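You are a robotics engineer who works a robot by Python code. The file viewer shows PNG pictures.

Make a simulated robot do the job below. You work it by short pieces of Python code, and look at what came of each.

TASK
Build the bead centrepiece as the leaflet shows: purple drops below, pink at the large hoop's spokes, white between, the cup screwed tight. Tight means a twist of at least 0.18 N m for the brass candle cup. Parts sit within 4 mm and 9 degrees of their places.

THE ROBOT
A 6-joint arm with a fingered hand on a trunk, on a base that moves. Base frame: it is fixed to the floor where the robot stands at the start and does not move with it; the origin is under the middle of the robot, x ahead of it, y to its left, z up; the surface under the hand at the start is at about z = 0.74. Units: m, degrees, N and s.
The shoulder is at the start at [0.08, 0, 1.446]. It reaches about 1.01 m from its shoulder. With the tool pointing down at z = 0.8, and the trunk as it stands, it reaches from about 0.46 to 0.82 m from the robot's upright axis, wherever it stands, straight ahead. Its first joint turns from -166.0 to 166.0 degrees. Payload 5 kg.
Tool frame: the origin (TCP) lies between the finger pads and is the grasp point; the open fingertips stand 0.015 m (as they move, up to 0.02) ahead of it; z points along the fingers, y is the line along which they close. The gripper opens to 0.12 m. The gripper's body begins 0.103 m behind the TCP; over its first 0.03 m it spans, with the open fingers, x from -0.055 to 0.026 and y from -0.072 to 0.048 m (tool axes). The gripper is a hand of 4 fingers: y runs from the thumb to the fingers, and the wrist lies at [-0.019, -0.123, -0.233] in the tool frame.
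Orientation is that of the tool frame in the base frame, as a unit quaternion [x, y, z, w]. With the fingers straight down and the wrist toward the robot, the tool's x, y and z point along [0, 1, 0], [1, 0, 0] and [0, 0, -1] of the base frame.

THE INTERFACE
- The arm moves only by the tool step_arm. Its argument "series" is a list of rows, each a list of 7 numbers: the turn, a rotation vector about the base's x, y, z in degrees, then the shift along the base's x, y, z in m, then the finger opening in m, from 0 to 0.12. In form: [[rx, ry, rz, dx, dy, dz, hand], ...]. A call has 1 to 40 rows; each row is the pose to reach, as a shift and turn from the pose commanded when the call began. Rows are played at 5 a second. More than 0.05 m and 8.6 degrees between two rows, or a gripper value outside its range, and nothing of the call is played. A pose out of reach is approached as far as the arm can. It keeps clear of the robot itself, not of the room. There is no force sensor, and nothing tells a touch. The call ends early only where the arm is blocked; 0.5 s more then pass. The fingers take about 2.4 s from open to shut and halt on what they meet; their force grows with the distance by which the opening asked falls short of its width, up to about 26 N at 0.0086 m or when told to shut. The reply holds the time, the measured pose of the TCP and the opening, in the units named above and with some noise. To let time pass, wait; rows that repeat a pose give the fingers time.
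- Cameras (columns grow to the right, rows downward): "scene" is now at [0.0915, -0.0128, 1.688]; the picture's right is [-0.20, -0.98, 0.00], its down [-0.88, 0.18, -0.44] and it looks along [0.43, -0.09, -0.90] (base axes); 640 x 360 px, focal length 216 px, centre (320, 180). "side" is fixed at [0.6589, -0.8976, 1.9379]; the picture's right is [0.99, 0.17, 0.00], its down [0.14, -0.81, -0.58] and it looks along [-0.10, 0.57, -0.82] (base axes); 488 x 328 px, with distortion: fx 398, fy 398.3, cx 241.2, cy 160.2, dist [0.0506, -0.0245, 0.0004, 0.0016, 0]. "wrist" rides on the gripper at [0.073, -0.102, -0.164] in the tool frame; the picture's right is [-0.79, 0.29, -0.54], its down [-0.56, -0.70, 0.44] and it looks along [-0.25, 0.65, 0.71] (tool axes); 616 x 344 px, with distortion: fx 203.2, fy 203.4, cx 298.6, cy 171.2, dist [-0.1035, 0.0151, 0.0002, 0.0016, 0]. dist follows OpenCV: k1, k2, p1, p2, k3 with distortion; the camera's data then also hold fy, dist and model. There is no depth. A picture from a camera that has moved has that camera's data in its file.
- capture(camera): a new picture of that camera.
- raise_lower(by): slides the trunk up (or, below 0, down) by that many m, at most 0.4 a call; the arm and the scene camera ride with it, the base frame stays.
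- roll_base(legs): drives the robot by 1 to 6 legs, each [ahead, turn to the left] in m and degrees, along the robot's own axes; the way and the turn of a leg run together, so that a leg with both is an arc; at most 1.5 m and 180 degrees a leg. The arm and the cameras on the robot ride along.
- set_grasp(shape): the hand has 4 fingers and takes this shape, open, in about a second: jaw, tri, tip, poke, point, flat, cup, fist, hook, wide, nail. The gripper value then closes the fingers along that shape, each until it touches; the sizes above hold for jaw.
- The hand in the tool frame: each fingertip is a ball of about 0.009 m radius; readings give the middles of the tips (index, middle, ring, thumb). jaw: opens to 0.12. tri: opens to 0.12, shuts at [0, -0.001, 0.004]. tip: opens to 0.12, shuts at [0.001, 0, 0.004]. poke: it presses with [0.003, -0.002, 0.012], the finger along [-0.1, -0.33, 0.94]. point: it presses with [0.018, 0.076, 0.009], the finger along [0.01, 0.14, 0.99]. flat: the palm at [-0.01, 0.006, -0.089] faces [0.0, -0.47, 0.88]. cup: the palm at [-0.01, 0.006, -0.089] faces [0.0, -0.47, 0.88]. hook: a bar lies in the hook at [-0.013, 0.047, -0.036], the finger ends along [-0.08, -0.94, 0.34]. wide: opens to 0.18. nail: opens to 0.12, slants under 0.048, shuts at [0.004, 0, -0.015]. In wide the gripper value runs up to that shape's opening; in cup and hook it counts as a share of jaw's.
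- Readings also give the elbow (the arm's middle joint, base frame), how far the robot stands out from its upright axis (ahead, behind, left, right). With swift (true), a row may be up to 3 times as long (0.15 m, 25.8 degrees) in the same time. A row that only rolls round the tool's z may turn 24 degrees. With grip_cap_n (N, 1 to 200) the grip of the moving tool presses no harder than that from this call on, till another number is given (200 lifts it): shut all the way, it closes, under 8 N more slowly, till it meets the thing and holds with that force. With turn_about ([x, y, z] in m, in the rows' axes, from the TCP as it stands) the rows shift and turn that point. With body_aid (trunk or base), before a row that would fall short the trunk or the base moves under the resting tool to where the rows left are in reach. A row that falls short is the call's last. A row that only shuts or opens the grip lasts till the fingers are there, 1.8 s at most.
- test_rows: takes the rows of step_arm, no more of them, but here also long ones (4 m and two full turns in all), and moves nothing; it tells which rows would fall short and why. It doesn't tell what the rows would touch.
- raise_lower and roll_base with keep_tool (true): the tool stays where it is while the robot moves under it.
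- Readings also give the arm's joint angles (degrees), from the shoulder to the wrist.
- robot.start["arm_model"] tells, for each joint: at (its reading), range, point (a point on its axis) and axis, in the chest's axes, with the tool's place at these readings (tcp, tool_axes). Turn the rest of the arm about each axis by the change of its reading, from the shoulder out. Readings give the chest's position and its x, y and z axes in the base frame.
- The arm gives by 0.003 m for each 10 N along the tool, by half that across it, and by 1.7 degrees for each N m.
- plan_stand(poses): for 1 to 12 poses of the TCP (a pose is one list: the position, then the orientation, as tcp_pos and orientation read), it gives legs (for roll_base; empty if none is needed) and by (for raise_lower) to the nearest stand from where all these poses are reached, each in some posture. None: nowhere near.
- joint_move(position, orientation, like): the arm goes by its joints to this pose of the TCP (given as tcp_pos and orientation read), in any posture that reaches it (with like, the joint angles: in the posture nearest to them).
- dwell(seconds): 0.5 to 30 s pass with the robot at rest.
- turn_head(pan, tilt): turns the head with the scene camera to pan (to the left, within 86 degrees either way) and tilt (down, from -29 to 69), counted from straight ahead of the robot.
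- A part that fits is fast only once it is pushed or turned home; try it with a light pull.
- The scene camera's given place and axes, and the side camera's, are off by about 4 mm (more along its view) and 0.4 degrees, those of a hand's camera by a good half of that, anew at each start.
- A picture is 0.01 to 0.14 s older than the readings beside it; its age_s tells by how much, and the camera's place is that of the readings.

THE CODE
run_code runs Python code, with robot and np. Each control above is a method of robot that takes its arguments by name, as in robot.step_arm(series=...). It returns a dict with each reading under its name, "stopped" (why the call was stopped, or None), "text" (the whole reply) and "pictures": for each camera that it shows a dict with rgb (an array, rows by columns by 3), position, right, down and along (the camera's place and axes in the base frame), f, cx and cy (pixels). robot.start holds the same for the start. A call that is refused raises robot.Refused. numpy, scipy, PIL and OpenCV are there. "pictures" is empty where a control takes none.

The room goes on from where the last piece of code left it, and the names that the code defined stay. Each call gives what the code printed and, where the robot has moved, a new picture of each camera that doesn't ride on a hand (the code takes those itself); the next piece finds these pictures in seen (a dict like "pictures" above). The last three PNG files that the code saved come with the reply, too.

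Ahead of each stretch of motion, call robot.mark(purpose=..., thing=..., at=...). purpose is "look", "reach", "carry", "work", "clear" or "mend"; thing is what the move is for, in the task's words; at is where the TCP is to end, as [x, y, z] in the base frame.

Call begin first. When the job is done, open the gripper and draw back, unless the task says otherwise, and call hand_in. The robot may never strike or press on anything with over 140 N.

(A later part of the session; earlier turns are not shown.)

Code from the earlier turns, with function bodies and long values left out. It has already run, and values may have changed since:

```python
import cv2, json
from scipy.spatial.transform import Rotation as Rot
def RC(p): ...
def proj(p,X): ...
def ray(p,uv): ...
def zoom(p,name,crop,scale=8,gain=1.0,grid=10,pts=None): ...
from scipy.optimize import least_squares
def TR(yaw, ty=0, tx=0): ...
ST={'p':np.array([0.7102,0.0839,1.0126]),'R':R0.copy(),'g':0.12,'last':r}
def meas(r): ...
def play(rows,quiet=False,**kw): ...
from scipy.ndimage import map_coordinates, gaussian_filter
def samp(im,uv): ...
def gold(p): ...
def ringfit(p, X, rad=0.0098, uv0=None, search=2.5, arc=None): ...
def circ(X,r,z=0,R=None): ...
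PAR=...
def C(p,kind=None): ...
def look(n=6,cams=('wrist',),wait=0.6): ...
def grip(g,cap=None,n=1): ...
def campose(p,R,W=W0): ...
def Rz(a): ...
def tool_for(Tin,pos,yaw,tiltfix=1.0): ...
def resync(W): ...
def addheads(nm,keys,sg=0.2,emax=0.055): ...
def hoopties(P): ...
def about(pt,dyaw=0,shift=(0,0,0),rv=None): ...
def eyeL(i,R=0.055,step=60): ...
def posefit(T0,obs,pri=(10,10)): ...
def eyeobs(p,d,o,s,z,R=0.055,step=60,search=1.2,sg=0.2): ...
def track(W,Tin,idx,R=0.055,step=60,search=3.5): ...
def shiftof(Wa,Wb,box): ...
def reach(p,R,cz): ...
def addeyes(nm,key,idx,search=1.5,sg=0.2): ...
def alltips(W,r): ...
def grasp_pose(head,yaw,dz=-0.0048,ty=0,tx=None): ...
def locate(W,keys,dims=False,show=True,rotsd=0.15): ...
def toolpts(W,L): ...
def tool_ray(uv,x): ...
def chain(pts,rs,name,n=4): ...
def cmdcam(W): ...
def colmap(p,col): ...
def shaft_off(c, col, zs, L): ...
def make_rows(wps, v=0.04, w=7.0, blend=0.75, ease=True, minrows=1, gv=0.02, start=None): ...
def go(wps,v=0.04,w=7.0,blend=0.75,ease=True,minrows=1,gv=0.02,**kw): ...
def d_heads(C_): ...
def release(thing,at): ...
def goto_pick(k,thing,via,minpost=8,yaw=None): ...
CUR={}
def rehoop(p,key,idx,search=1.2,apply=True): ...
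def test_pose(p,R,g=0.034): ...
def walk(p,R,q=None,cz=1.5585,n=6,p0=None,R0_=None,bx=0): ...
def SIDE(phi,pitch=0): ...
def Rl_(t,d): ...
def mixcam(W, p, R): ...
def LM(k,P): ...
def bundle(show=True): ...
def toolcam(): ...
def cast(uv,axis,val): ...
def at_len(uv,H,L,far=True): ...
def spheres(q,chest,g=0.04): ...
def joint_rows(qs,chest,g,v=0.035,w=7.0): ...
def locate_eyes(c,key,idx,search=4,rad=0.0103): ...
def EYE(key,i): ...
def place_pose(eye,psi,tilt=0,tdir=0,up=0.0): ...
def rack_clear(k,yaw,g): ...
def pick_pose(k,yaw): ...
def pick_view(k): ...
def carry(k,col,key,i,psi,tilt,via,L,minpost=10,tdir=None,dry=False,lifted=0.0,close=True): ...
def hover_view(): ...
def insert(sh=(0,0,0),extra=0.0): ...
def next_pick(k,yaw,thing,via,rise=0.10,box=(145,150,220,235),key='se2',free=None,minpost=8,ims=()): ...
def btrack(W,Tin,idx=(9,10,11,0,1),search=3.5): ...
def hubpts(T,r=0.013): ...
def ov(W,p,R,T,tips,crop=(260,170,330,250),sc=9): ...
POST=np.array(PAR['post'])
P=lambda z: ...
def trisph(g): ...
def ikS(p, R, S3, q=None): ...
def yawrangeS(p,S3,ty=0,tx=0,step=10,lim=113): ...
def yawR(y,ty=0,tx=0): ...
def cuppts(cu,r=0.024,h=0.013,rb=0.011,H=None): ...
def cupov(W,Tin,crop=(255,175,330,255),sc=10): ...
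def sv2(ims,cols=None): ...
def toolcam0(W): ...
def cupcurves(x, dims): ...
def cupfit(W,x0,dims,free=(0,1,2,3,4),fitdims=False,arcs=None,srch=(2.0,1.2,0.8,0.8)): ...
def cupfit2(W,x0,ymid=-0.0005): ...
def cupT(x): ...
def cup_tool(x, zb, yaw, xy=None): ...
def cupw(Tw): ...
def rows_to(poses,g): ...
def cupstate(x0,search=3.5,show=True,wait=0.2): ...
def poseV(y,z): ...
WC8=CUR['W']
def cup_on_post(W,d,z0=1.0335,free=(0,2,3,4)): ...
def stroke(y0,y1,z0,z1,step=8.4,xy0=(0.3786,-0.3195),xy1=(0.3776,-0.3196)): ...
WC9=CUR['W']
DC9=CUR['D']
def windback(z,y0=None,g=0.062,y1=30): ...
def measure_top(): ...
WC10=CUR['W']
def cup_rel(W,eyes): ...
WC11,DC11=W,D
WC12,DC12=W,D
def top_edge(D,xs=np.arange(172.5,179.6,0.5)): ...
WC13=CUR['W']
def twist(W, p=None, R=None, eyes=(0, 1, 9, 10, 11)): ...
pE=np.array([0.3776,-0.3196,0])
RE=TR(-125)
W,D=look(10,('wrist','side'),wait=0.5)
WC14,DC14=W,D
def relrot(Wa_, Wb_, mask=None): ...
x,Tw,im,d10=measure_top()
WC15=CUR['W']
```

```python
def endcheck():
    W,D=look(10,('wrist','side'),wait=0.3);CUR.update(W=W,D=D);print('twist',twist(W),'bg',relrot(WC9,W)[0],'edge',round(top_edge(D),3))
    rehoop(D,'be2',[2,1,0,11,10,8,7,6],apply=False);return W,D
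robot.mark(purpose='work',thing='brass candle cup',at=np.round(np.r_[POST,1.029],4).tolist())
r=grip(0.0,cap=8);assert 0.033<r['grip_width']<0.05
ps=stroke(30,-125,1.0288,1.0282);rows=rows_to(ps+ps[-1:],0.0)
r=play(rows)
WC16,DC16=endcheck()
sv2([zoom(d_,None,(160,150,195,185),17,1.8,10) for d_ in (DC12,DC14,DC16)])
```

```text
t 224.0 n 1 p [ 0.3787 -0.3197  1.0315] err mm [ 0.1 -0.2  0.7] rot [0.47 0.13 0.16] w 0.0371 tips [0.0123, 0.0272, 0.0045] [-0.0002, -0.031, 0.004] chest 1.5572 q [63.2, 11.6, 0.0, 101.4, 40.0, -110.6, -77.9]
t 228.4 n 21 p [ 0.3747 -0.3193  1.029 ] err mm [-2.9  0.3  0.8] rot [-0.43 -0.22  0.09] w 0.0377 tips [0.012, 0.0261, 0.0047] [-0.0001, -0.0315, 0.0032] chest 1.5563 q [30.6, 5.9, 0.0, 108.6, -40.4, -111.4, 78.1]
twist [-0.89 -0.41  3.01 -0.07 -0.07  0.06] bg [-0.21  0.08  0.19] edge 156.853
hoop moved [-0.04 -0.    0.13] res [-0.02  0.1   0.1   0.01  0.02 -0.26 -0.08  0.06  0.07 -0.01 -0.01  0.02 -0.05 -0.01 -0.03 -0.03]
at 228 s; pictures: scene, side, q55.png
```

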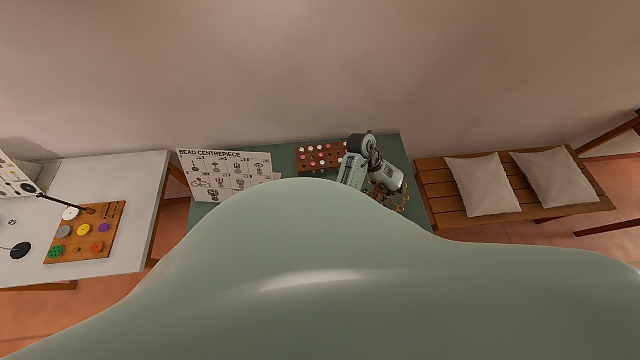

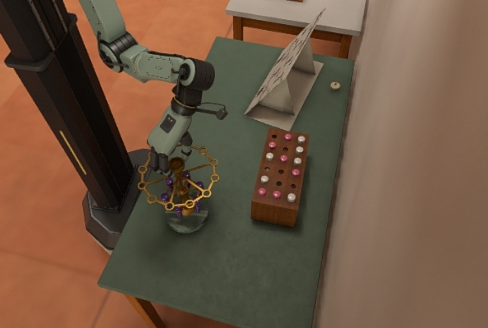

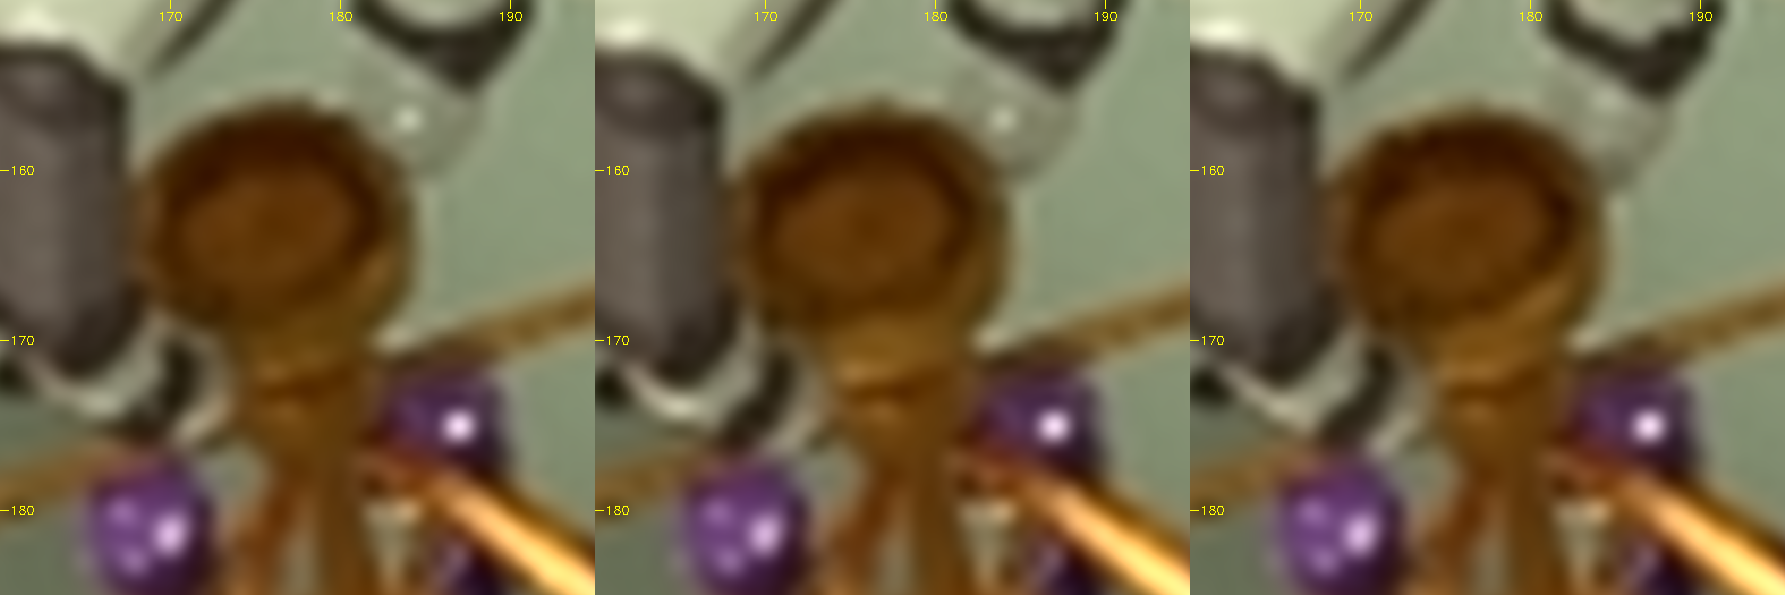

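```python
def cycle(zg,cap=8,press=0.002):
    robot.mark(purpose='work',thing='brass candle cup',at=np.round(np.r_[POST,zg-press],4).tolist())
    windback(zg);x,Tw,im,d=measure_top()
    r=grip(0.0,cap=cap);assert 0.033<r['grip_width']<0.05
    ps=stroke(30,-125,zg-press,zg-press-0.0006);r=play(rows_to(ps+ps[-1:],0.0))
    return endcheck()
WC17,DC17=cycle(1.0303)
sv2([zoom(d_,None,(160,150,195,185),17,1.8,10) for d_ in (DC14,DC16,DC17)])
```

```text
t 229.9 n 1 p [ 0.3763 -0.3192  1.0288] err mm [-1.3  0.4  0.6] rot [-0.29 -0.15  0.2 ] w 0.0574 tips [0.0112, 0.0378, 0.0047] [-0.0001, -0.0395, 0.0026] chest 1.5569 q [30.5, 5.9, 0.0, 108.4, -40.3, -111.4, 78.0]
t 232.7 n 11 p [ 0.3766 -0.3211  1.0305] err mm [-2.  -1.6  0.2] rot [ 0.3  -0.17 -0.  ] w 0.056 tips [0.0112, 0.0378, 0.0047] [-0.0001, -0.0382, 0.0028] chest 1.5569 q [63.4, 11.5, 0.0, 101.4, 40.0, -110.3, -78.2]
true-cmd [-1.56 -0.9   0.95]
x [ 0.39  0.97 -3.26 -0.    0.  ] dims [23.62 19.69 11.35  9.91] n [24, 33, 16, 3] rms 0.31 sd [0.07 0.1 ]
rim [ 0.3777 -0.3196  1.0345] foot [ 0.3777 -0.3196  1.003 ] axis [-0.  0. -1.]
t 234.2 n 1 p [ 0.3771 -0.3209  1.0307] err mm [-1.5 -1.4  0.4] rot [ 0.31  0.08 -0.16] w 0.0378 tips [0.0119, 0.0276, 0.0052] [-0.0002, -0.0303, 0.0041] chest 1.5569 q [63.3, 11.5, 0.0, 101.5, 39.9, -110.3, -77.9]
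t 238.7 n 21 p [ 0.3752 -0.3189  1.029 ] err mm [-2.4  0.7  1.3] rot [-0.36 -0.37 -0.02] w 0.0384 tips [0.0112, 0.0271, 0.0056] [-0.0004, -0.0312, 0.0025] chest 1.5566 q [30.7, 5.9, 0.0, 108.6, -40.2, -111.6, 78.3]
twist [-1.06 -0.05  2.64  0.07 -0.02 -0.08] bg [0.13 0.1  0.03] edge 156.969
hoop moved [-0.02  0.01  0.15] res [ 0.    0.12  0.04  0.02  0.03 -0.27 -0.06  0.05  0.11  0.01 -0.03  0.03 -0.04 -0.04 -0.03 -0.02]
at 239 s; pictures: scene, side, q56.png
```

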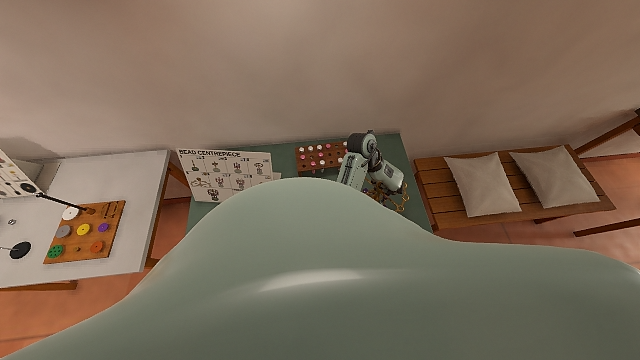

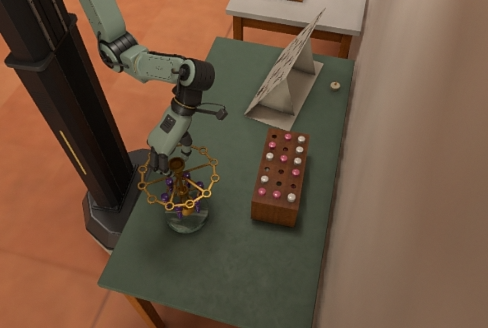

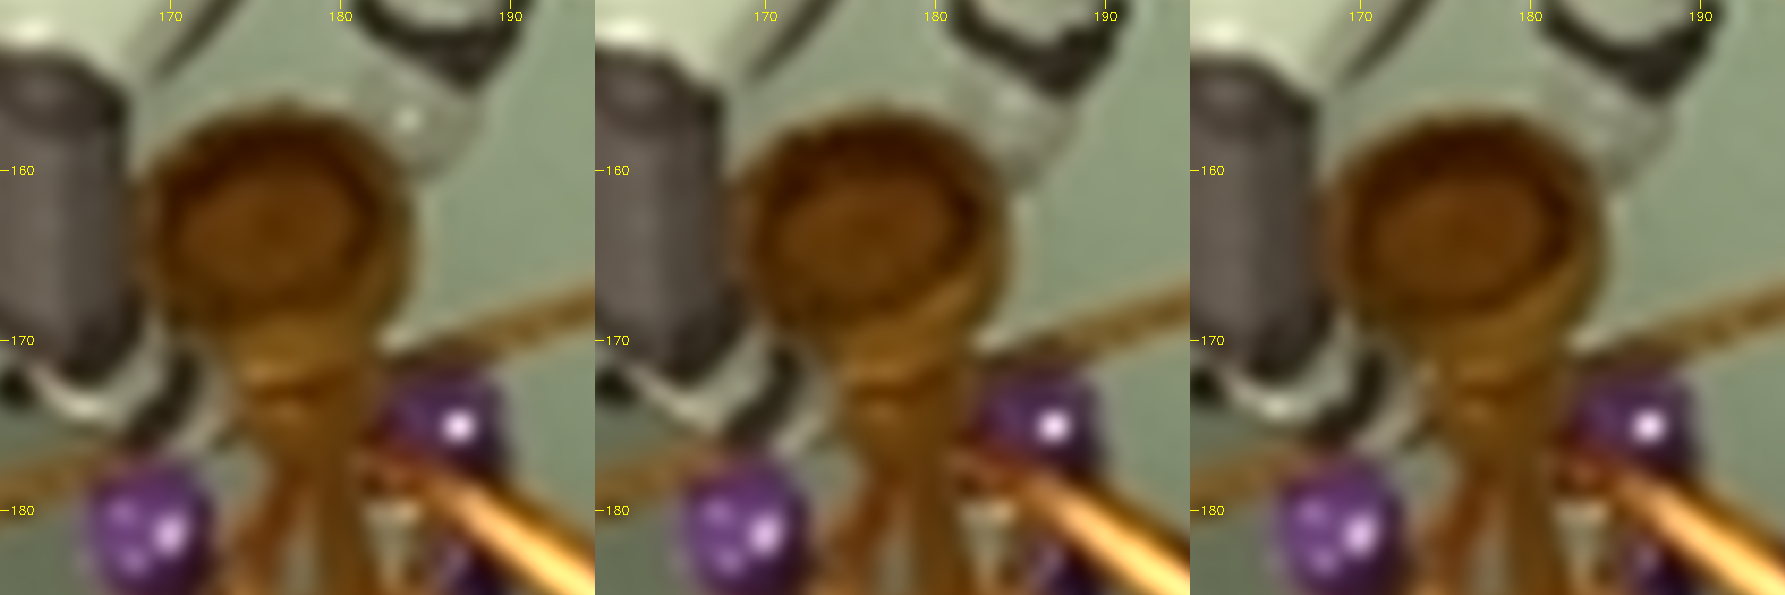

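```python
WC18,DC18=cycle(1.0298)
sv2([zoom(d_,None,(160,150,195,185),17,1.8,10) for d_ in (DC16,DC17,DC18)])
```

```text
t 240.2 n 1 p [ 0.3768 -0.3195  1.0273] err mm [-0.8  0.1 -0.4] rot [-0.21 -0.29  0.09] w 0.0583 tips [0.0104, 0.0383, 0.0055] [0.0002, -0.0401, 0.0039] chest 1.5577 q [30.7, 5.9, 0.0, 108.3, -40.1, -111.3, 78.2]
t 243.0 n 11 p [ 0.3775 -0.3201  1.0301] err mm [-1.1 -0.6  0.3] rot [ 0.26 -0.02  0.25] w 0.0578 tips [0.0104, 0.0383, 0.0055] [0.0007, -0.0389, 0.0036] chest 1.5577 q [63.2, 11.5, 0.0, 101.4, 39.9, -110.3, -78.3]
true-cmd [-1.64 -0.59  1.07]
x [-0.37  0.87 -2.32 -0.    0.  ] dims [23.62 19.69 11.35  9.91] n [23, 33, 15, 4] rms 0.29 sd [0.07 0.1 ]
rim [ 0.3779 -0.32    1.0332] foot [ 0.3779 -0.32    1.0017] axis [-0.  0. -1.]
t 244.7 n 1 p [ 0.3777 -0.32    1.0299] err mm [-0.9 -0.5  0.1] rot [0.27 0.24 0.16] w 0.0404 tips [0.011, 0.028, 0.0055] [0.0004, -0.0296, 0.0028] chest 1.5576 q [63.2, 11.5, 0.0, 101.4, 39.8, -110.3, -78.1]
t 249.0 n 21 p [ 0.3764 -0.3199  1.0286] err mm [-1.2 -0.3  1.4] rot [-0.47 -0.33  0.2 ] w 0.0409 tips [0.0109, 0.0272, 0.0052] [0.0001, -0.0307, 0.0032] chest 1.5576 q [30.5, 5.8, 0.0, 108.5, -40.4, -111.2, 78.2]
twist [-0.26 -0.7   2.45  0.02 -0.14  0.26] bg [-0.15  0.11  0.39] edge 157.049
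hoop moved [-0.05  0.01  0.13] res [ 0.    0.1   0.05  0.03  0.05 -0.29 -0.08  0.06  0.07 -0.01  0.01  0.04 -0.05 -0.03 -0.06 -0.03]
at 249 s; pictures: scene, side, q57.png
```

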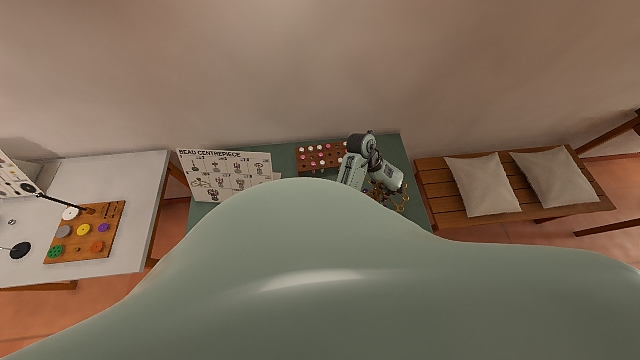

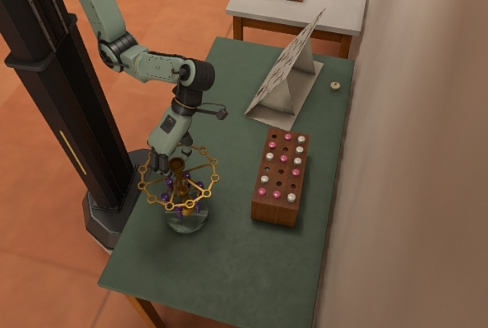

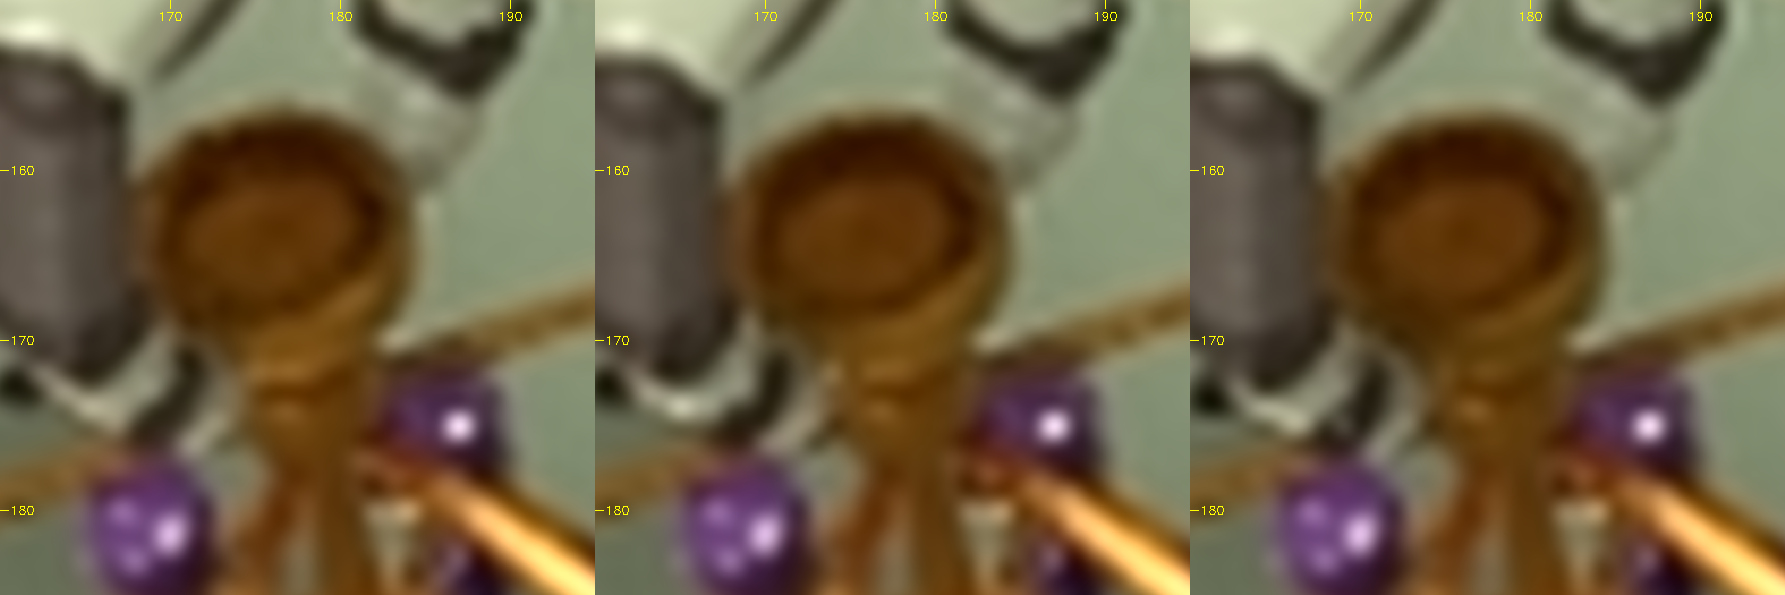

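```python
robot.mark(purpose='work',thing='brass candle cup',at=np.round(np.r_[POST,1.029],4).tolist())
r=grip(0.058);W,D=look(10,('wrist','side'),wait=0.3);WC19,DC19=W,D
print('twist',twist(W),'bg',relrot(WC9,W)[0],'edge',round(top_edge(D),3))
poses=stroke(-125,30,ST['p'][2],1.0295,step=17);rows=rows_to(poses,0.062)
for l,gg in zip(rows[-3:],(0.061,0.059,0.057)): l[6]=gg
r=play(rows,swift=True)
x,Tw,im,d=measure_top();WC20=CUR['W']
sv2([im,zoom(WC15,None,(255,205,295,245),15,2.0,10),zoom(WC20,None,(255,205,295,245),15,2.0,10)])
sv2([zoom(d_,None,(160,150,195,185),17,1.8,10) for d_ in (DC9,DC18,DC19)])
```

```text
t 250.5 n 1 p [ 0.3767 -0.32    1.0257] err mm [-0.9 -0.4 -1.5] rot [-0.4  -0.12  0.2 ] w 0.0573 tips [0.0107, 0.038, 0.0045] [0.0003, -0.0397, 0.004] chest 1.5582 q [30.6, 5.8, 0.0, 108.2, -40.3, -111.1, 78.2]
twist [-0.79 -1.22  0.73 -0.04 -0.1   0.16] bg [0.02 0.23 0.28] edge 157.123
t 253.3 n 11 p [ 0.3768 -0.3194  1.0296] err mm [-1.8  0.1  0.1] rot [ 0.35 -0.07  0.16] w 0.0568 tips [0.0107, 0.0369, 0.0053] [-0.0004, -0.0376, 0.0036] chest 1.5582 q [63.3, 11.4, 0.0, 101.4, 40.0, -110.3, -78.3]
true-cmd [-1.86  0.41  0.8 ]
x [-1.07  0.57 -2.93 -0.    0.  ] dims [23.62 19.69 11.35  9.91] n [24, 33, 16, 5] rms 0.31 sd [0.07 0.1 ]
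rim [ 0.3778 -0.3197  1.0332] foot [ 0.3778 -0.3197  1.0017] axis [-0.  0. -1.]
at 253 s; pictures: scene, side, q58.png, q59.png
```

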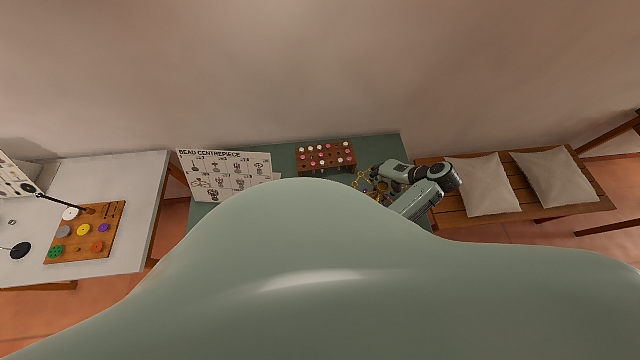

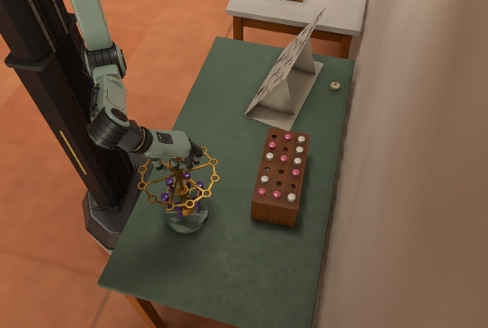

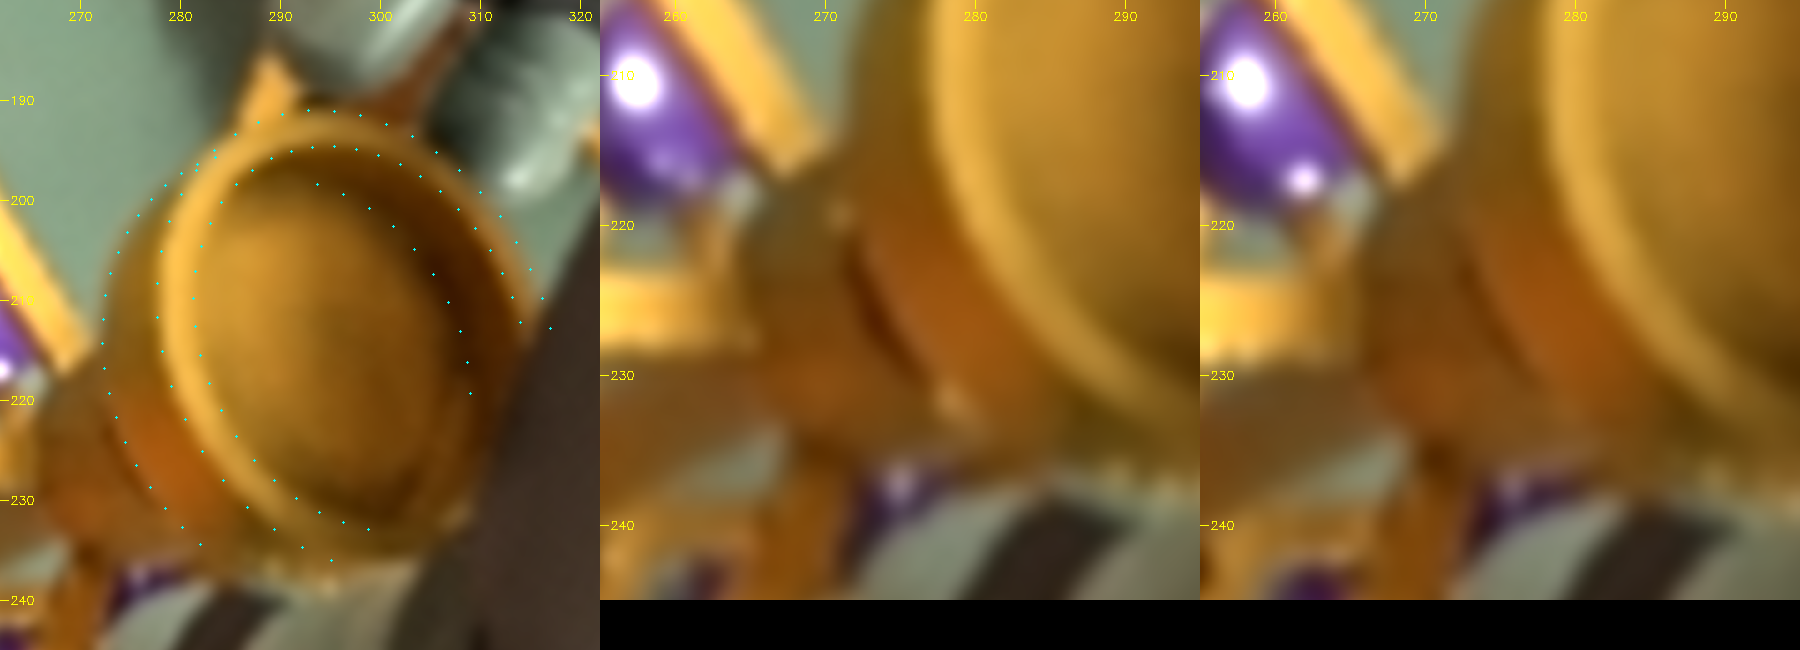

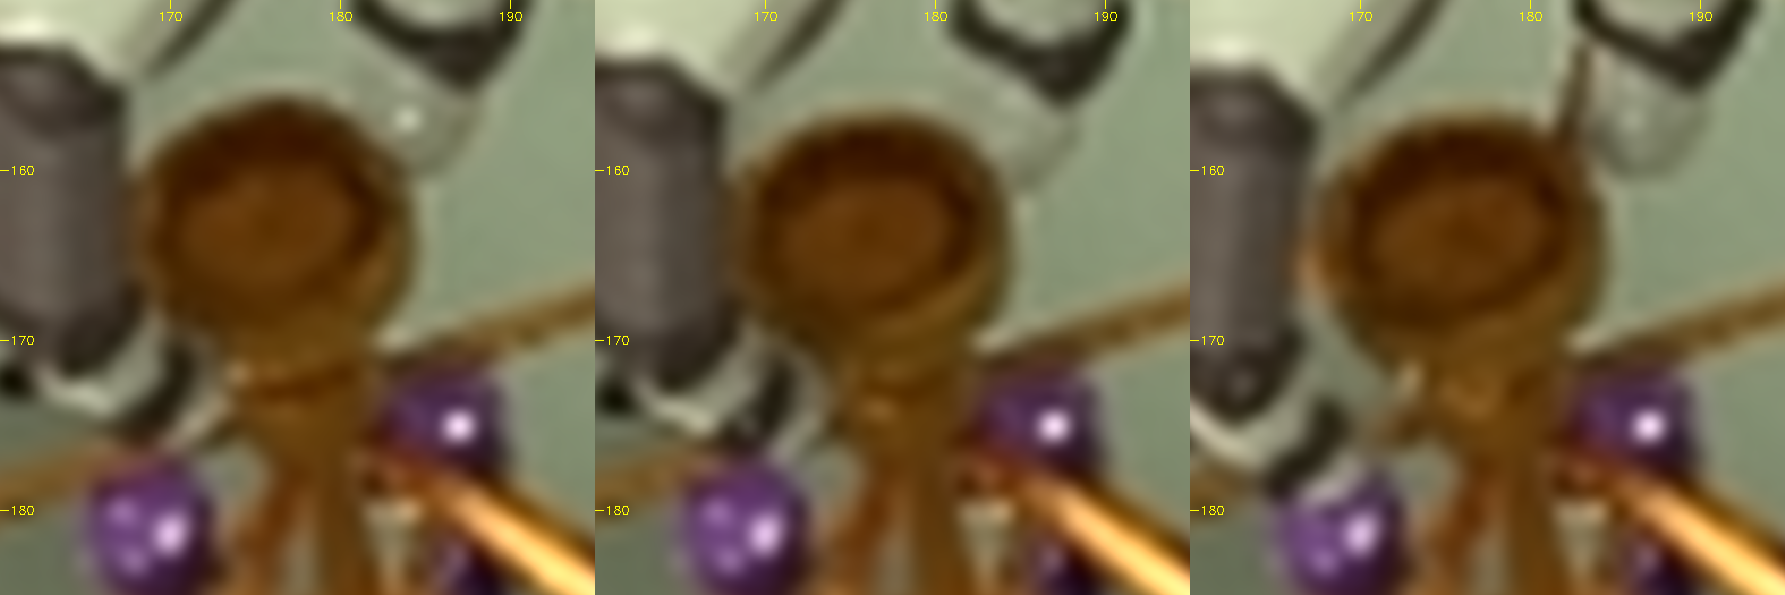

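```python
def viseyes(c):
    U=proj(c,[LM(('be2',i),PAR) for i in range(12)]);return [i for i in range(12) if U[i,0]<280 and 8<U[i,1]<322 and not (U[i,0]>262 and 200<U[i,1]<290)]
def standturn(D,idx=(1,0,11,10,9,8,7)):
    c=C(D);best=None
    g=gaussian_filter(gold(c),0.4);a=np.linspace(0,2*np.pi,24,endpoint=False);b=PAR['be2'];sc=[];ds=np.arange(-28,2.01,0.25)
    for dy in ds:
        P={'be2':b+[0,0,0,dy,0]};X=np.array([LM(('be2',i),P) for i in idx])
        ring=lambda r:(X[:,None]+np.c_[r*np.cos(a),r*np.sin(a),0*a][None]).reshape(-1,3)
        sc.append(np.tanh(samp(g,proj(c,ring(0.0103)))/np.percentile(g[140:210,135:220],92)).mean()-np.tanh(samp(g,proj(c,ring(0.004)))/np.percentile(g[140:210,135:220],92)).mean())
    return ds[int(np.argmax(sc))]
print(standturn(CUR['D']),standturn(DC18))
zg=1.0295
robot.mark(purpose='work',thing='brass candle cup',at=np.round(np.r_[POST,zg-0.002],4).tolist())
r=grip(0.0,cap=13);assert 0.033<r['grip_width']<0.05
y=30
while y>-124:
    y1=max(y-26,-125);ps=stroke(y,y1,zg-0.002,zg-0.002);r=play(rows_to(ps,0.0),quiet=True);y=y1
    W,D=look(5,('wrist','side'),wait=0.3);CUR.update(W=W,D=D);st=standturn(D)
    rz=Rot.from_matrix(meas(r)[1]@ST['R'].T).as_rotvec(degrees=True)
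    tw=twist(W,eyes=viseyes(cmdcam(W)));print(r['time_s'],y,'stand',st,'read',rz.round(2),'twist',tw,r['grip_width'],r['stopped'])
    if st<-0.9 or rz[2]>0.6 or r['stopped']: break
sv2([zoom(D,None,(130,135,230,235),8,1.4,10,proj(C(D),np.vstack([circ(LM(('be2',i),PAR),0.0103)[::3] for i in range(12)]))),zoom(W,None,(150,130,350,344),3.7,1.4,20)])
```

```text
0.0 0.0
t 254.6 n 1 p [ 0.3766 -0.3198  1.0296] err mm [-2.  -0.3  0.1] rot [ 0.37  0.18 -0.  ] w 0.0398 tips [0.0111, 0.0282, 0.0048] [0.0004, -0.0291, 0.003] chest 1.5582 q [63.3, 11.4, 0.0, 101.4, 39.9, -110.3, -78.1]
255.9 4 stand 0.0 read [-0.08 -0.08  0.3 ] twist [-1.73  0.6   2.31  0.04 -0.01  0.85] 0.0381 None
257.1 -22 stand 0.0 read [ 0.35 -0.32  0.08] twist [-0.89  1.01  3.01  0.03  0.19  0.59] 0.0378 None
258.5 -48 stand 0.0 read [ 0.12 -0.32  0.2 ] twist [-1.12  0.42  2.84 -0.02  0.04  0.27] 0.0382 None
260.0 -74 stand 0.0 read [ 0.13 -0.1   0.1 ] twist [-0.58  0.15  2.5   0.17 -0.02  0.15] 0.0381 None
261.3 -100 stand 0.0 read [-0.06 -0.69  0.13] twist [-0.07  0.36  2.93  0.2  -0.17  0.83] 0.0374 None
262.5 -125 stand 0.0 read [-0.14 -0.07  0.31] twist [-0.41 -0.08  2.43  0.07 -0.2   0.44] 0.0375 None
at 263 s; pictures: scene, side, q60.png
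```

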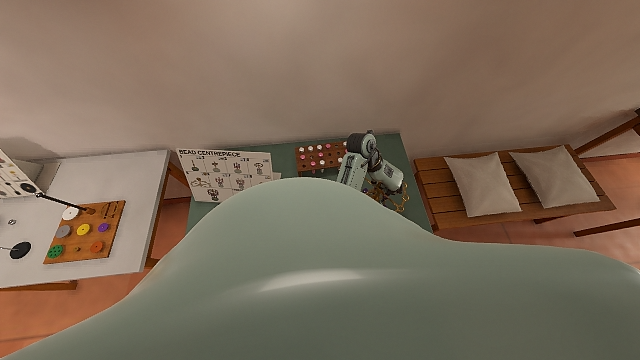

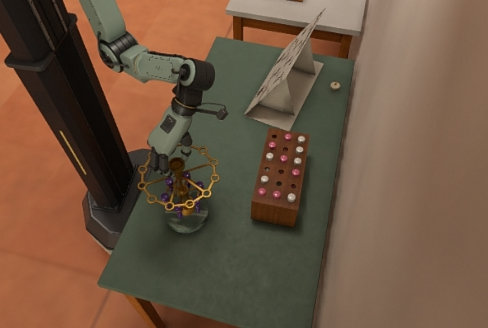

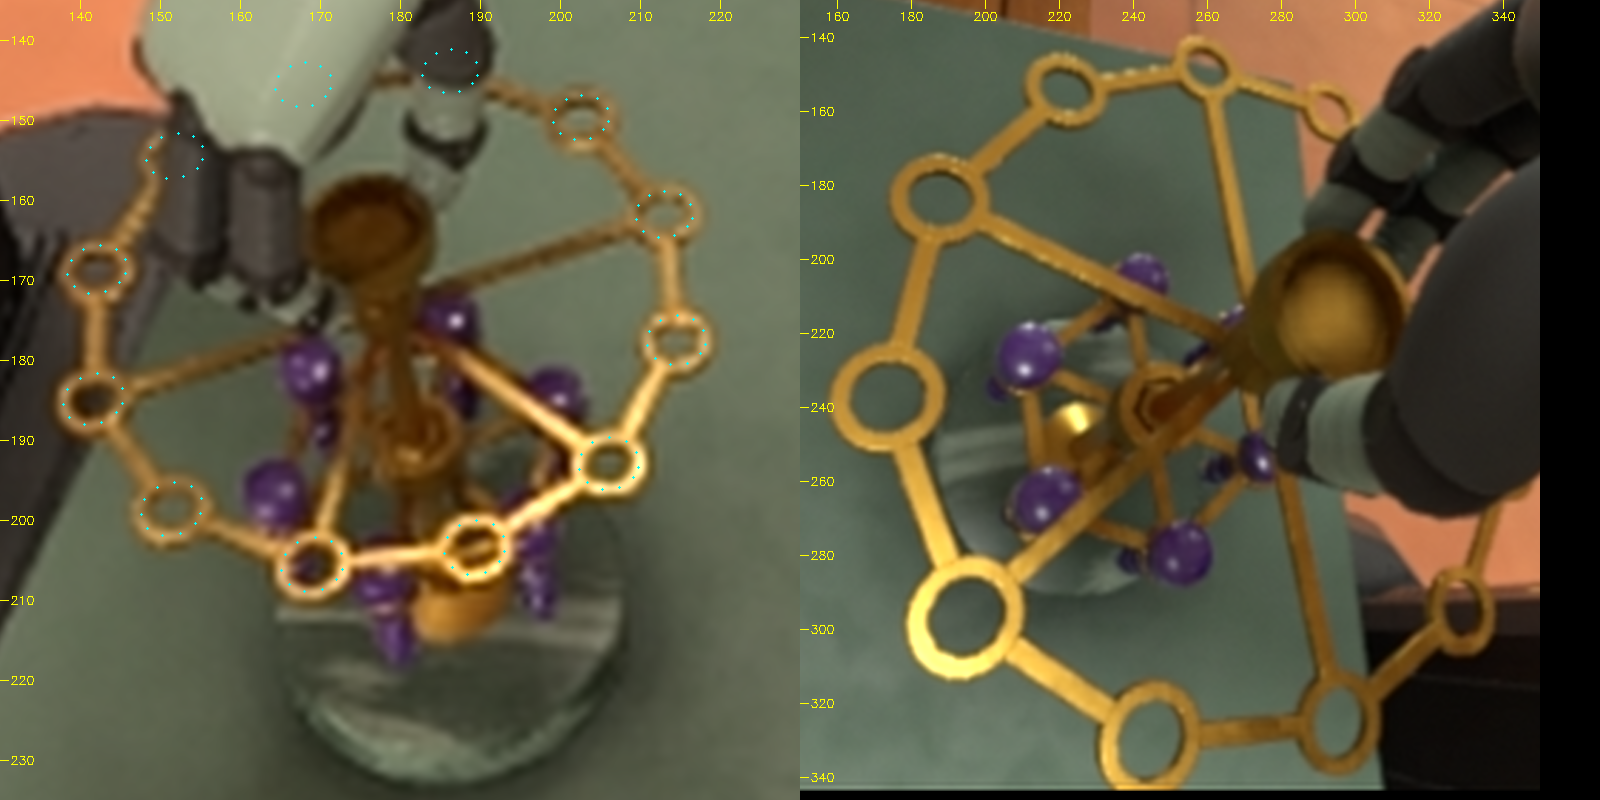

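```python
r=robot.dwell(seconds=0.5)
WC21,DC21=endcheck()
r=grip(0.058);W,D=look(10,('wrist','side'),wait=0.3);WC22,DC22=W,D
print('twist',twist(W),'bg',relrot(WC9,W)[0],'edge',round(top_edge(D),3),'spring',relrot(WC21,WC22)[0])
sv2([zoom(d_,None,(160,150,195,185),17,1.8,10) for d_ in (DC19,DC21,DC22)])
sv2([zoom(w_,None,(250,195,300,250),12,2.2,10) for w_ in (WC9,WC19,WC22)])
```

```text
twist [-0.44  0.02  2.62  0.1  -0.13  0.04] bg [0.16 0.16 0.13] edge 157.095
hoop moved [-0.12 -0.02  0.11] res [-0.02  0.11  0.1   0.05  0.02 -0.28 -0.02  0.02  0.05 -0.   -0.01  0.02 -0.07  0.   -0.04 -0.05]
t 264.4 n 1 p [ 0.3763 -0.319   1.0273] err mm [-1.3  0.6 -0.2] rot [-0.14 -0.07  0.2 ] w 0.0571 tips [0.011, 0.0376, 0.0052] [-0.0004, -0.0399, 0.0039] chest 1.5571 q [30.6, 5.9, 0.0, 108.3, -40.2, -111.4, 78.0]
twist [-0.91 -0.76  1.49  0.06 -0.03  0.2 ] bg [0.14 0.27 0.26] edge 157.166 spring [-0.01  0.1   0.13]
at 264 s; pictures: scene, side, q61.png, q62.png
```

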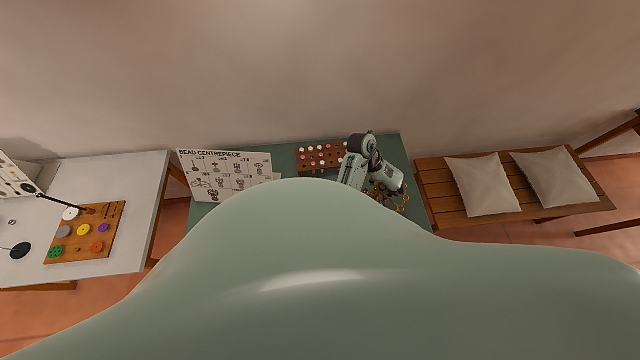

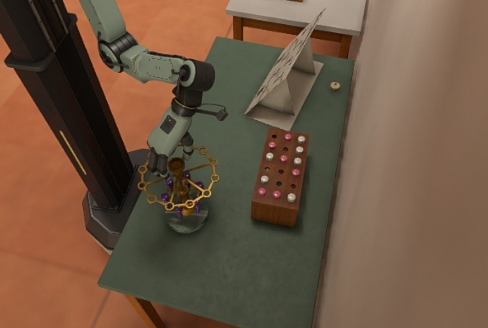

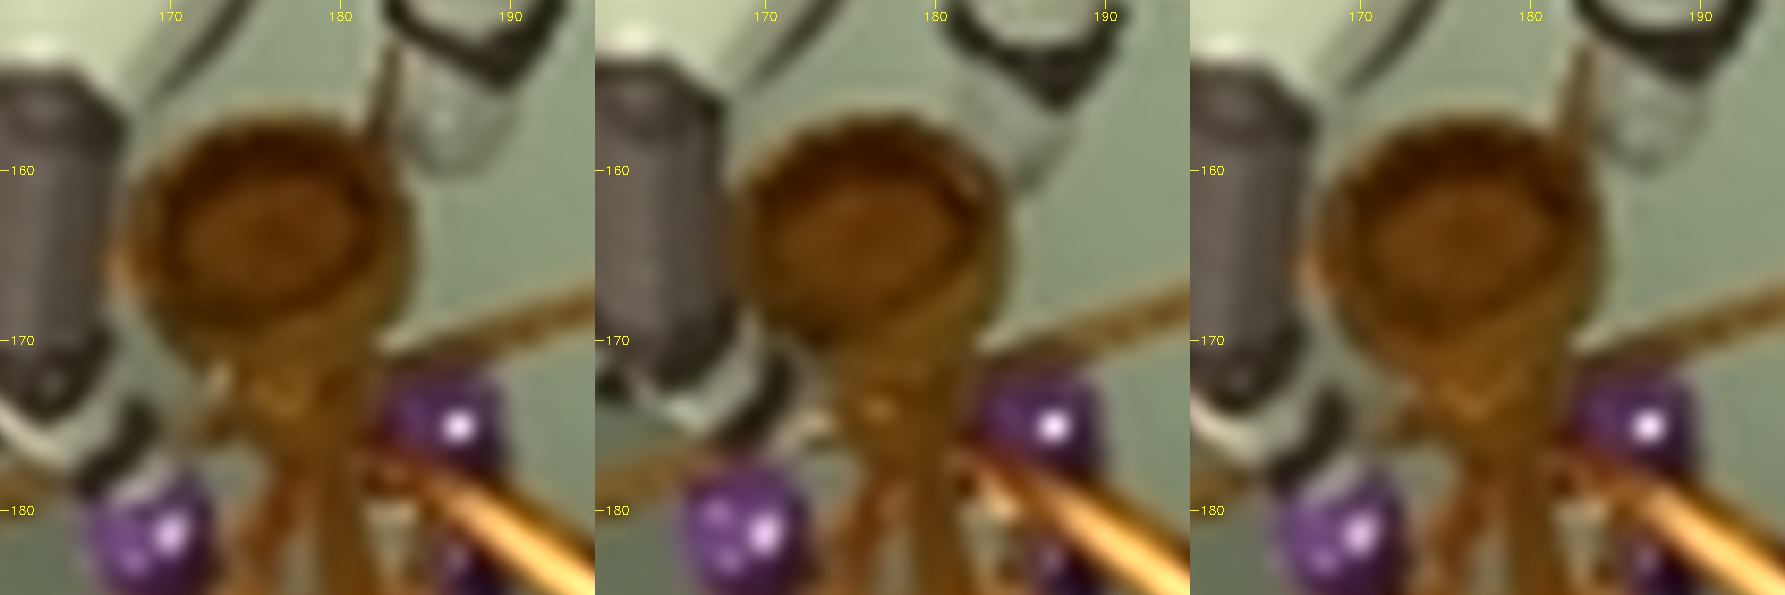

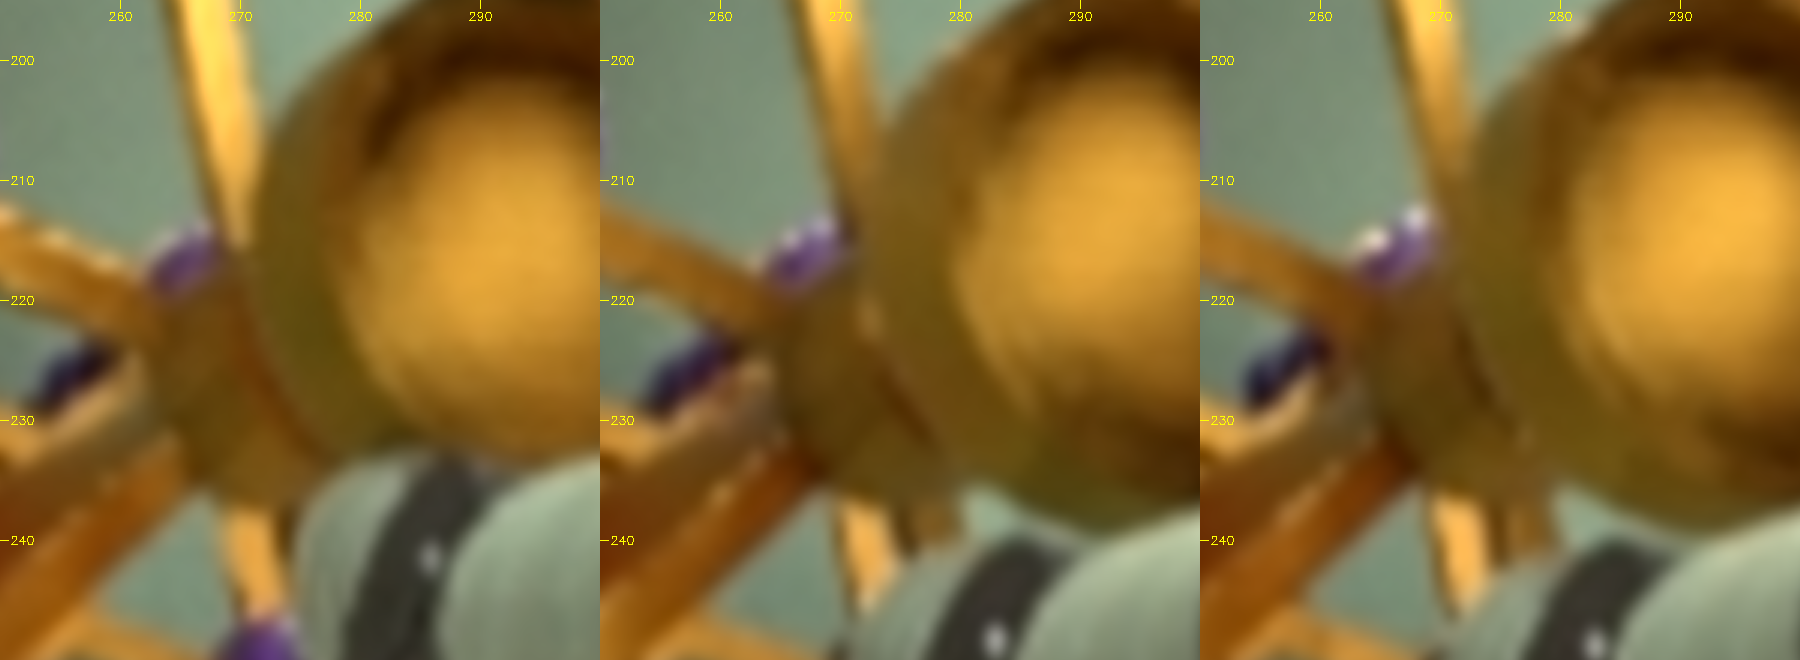

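```python
def camfit(W,p,R,eyes):
    c=C(campose(p,R,W));X=np.array([LM(('be2',i),PAR) for i in eyes]);U=np.array([ringfit(c,x,0.0103,None,4) for x in X]);P0=np.r_[POST,1.03]
    def mk(x):
        Rr=Rot.from_rotvec(x[3:],degrees=True).as_matrix();q=dict(c);q['position']=P0+Rr@(c['position']-P0)+x[:3]*1e-3;q['right'],q['down'],q['along']=RC(c)@Rr.T;return q
    s=least_squares(lambda x:np.r_[(proj(mk(x),X)-U).ravel()/0.15,x[:3]/3,x[3:5]/0.3,x[5]/3],np.zeros(6));return mk(s.x)
def rimz(Wref,cref,W,c,zref,arcs):
    # height change of the cup: compare the pictures on a patch of the cup's rim and wall
    a=np.radians(np.arange(0,360,4.0));P=[]
    for r_,z in [(r_,0) for r_ in np.arange(0.017,0.0262,0.001)]:
        P.append(np.c_[POST[0]+r_*np.cos(a),POST[1]+r_*np.sin(a),zref+z+0*a])
    P=np.vstack(P);u=proj(cref,P);keep=arcs(u);P=P[keep];u=u[keep]
    fa,fb=[np.log(gaussian_filter(w['f32'],(0.5,0.5,0))+15) for w in (Wref,W)]
    A=np.stack([samp(fa[...,k],u) for k in range(3)],1);A-=A.mean(0)
    n=np.cross([0,0,1],np.r_[POST,zref]-c['position']);n/=np.linalg.norm(n)
    def f(x):
        v=proj(c,P+np.array([0,0,x[0]*1e-3])+n*x[1]*1e-3);B=np.stack([samp(fb[...,k],v) for k in range(3)],1);return (B-B.mean(0)-A).ravel()
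    s=least_squares(lambda x:f(x-10),np.array([8.5,10.0]),diff_step=0.01,loss='soft_l1',f_scale=0.1);return (s.x-10).round(2),np.sqrt(np.mean(s.fun**2)).round(3)
pS=np.array([0.3786,-0.3195,1.031]);RS=TR(30)
std=[('0',WC8),('1',WC10),('2',WC13),('3',WC15),('6',WC20)]
cs=[camfit(w,pS+[-0.0015,0,0.001],RS,[2,3,4,5,6]) for _,w in std]
for (n_,w),c_ in zip(std,cs): print('start view after stroke',n_,rimz(WC13,cs[2],w,c_,1.035,lambda u:(u[:,0]<292)&(u[:,1]>198)&(u[:,1]<232)))
end=[('1',WC9),('2',WC11),('2p',WC12),('3',WC14),('4',WC16),('5',WC17),('6',WC18),('6o',WC19),('7',WC21),('7o',WC22)]
ce=[camfit(w,pE+[0,0,1.031],RE,[0,1,9,10,11]) for _,w in end]
for (n_,w),c_ in zip(end,ce): print('end view after stroke',n_,rimz(WC16,ce[4],w,c_,1.034,lambda u:(u[:,1]<226)&(u[:,0]<312)))
```

```text
start view after stroke 0 (array([ 0.76, -0.38]), np.float32(0.041))
start view after stroke 1 (array([ 0.5 , -0.04]), np.float32(0.025))
start view after stroke 2 (array([-0., -0.]), np.float32(0.0))
start view after stroke 3 (array([-0.53,  0.05]), np.float32(0.021))
start view after stroke 6 (array([-2.1 ,  0.09]), np.float32(0.034))
end view after stroke 1 (array([ 1.24, -0.03]), np.float32(0.068))
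end view after stroke 2 (array([1.08, 0.22]), np.float32(0.042))
end view after stroke 2p (array([ 0.91, -0.31]), np.float32(0.063))
end view after stroke 3 (array([0.43, 0.16]), np.float32(0.067))
end view after stroke 4 (array([0., 0.]), np.float32(0.0))
end view after stroke 5 (array([-0.89, -0.23]), np.float32(0.053))
end view after stroke 6 (array([-1.33,  0.17]), np.float32(0.059))
end view after stroke 6o (array([-2.06,  0.15]), np.float32(0.22))
end view after stroke 7 (array([-1.94, -0.09]), np.float32(0.064))
end view after stroke 7o (array([-2.46, -0.2 ]), np.float32(0.213))
at 264 s; pictures: none, as the robot has not moved
```

```python
def firmstroke(zg,cap=13,press=0.002,step=31):
    global y_
    robot.mark(purpose='work',thing='brass candle cup',at=np.round(np.r_[POST,zg-press],4).tolist())
    poses=stroke(np.degrees(np.arctan2(ST['R'][1,1],ST['R'][0,1])),30,ST['p'][2],zg,step=17);rows=rows_to(poses,0.062)
    for l,gg in zip(rows[-3:],(0.061,0.059,0.057)): l[6]=gg
    r=play(rows,swift=True,quiet=True)
    W=look(8,wait=0.3);CUR['Wstd']=W;print('height',rimz(WC13,cs[2],W,camfit(W,pS+[-0.0015,0,0.001],RS,[2,3,4,5,6]),1.035,lambda u:(u[:,0]<292)&(u[:,1]>198)&(u[:,1]<232)))
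    r=play([[0,0,0,0,0,0,0.0]],quiet=True,grip_cap_n=cap);assert 0.033<r['grip_width']<0.05
    y=30
    while y>-124:
        y1=max(y-step,-125);ps=stroke(y,y1,zg-press,zg-press);r=play(rows_to(ps,0.0),quiet=True);y=y1
        W,D=look(5,('wrist','side'),wait=0.3);CUR.update(W=W,D=D);st=standturn(D)
        rz=Rot.from_matrix(meas(r)[1]@ST['R'].T).as_rotvec(degrees=True)
        tw=twist(W,eyes=viseyes(cmdcam(W)));print(r['time_s'],y,'stand',st,'read',rz.round(2),'twist',tw,r['grip_width'],r['fingertips'][0],r['fingertips'][3],r['stopped'])
        if st<-0.9 or rz[2]>0.6 or r['stopped']: break
    sv2([zoom(D,None,(130,135,230,235),8,1.4,10,proj(C(D),np.vstack([circ(LM(('be2',i),PAR),0.0103)[::3] for i in range(12)]))),zoom(W,None,(150,130,350,344),3.7,1.4,20)])
    return y
y=firmstroke(1.029)
```

```text
height (array([-2.97, -0.02]), np.float32(0.038))
270.2 -1 stand 0.0 read [ 0.16 -0.16  0.19] twist [-1.25  0.42  2.47  0.04  0.1  -0.01] 0.0379 [0.0106, 0.0283, 0.0048] [0.0002, -0.0298, 0.0027] None
271.5 -32 stand 0.0 read [ 0.28 -0.5   0.31] twist [-0.64  0.89  3.11 -0.03 -0.16  0.54] 0.0376 [0.0119, 0.0267, 0.0051] [-0.0005, -0.0295, 0.0028] None
272.8 -63 stand 0.0 read [-0.14 -0.39  0.29] twist [-0.25  0.48  2.96 -0.09 -0.08  1.09] 0.0379 [0.0125, 0.0267, 0.0046] [-0.0005, -0.0295, 0.0028] None
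274.0 -94 stand 0.0 read [-0.25 -0.45  0.33] twist [-0.83  0.37  1.99  0.31 -0.42  0.3 ] 0.0379 [0.0125, 0.0267, 0.0046] [0.0002, -0.0299, 0.0024] None
275.4 -125 stand 0.0 read [-0.29 -0.15  0.31] twist [-0.37  0.08  2.64 -0.05 -0.16  0.35] 0.0373 [0.0125, 0.0267, 0.0046] [0.0002, -0.0299, 0.0024] None
at 275 s; pictures: scene, side, q63.png
```

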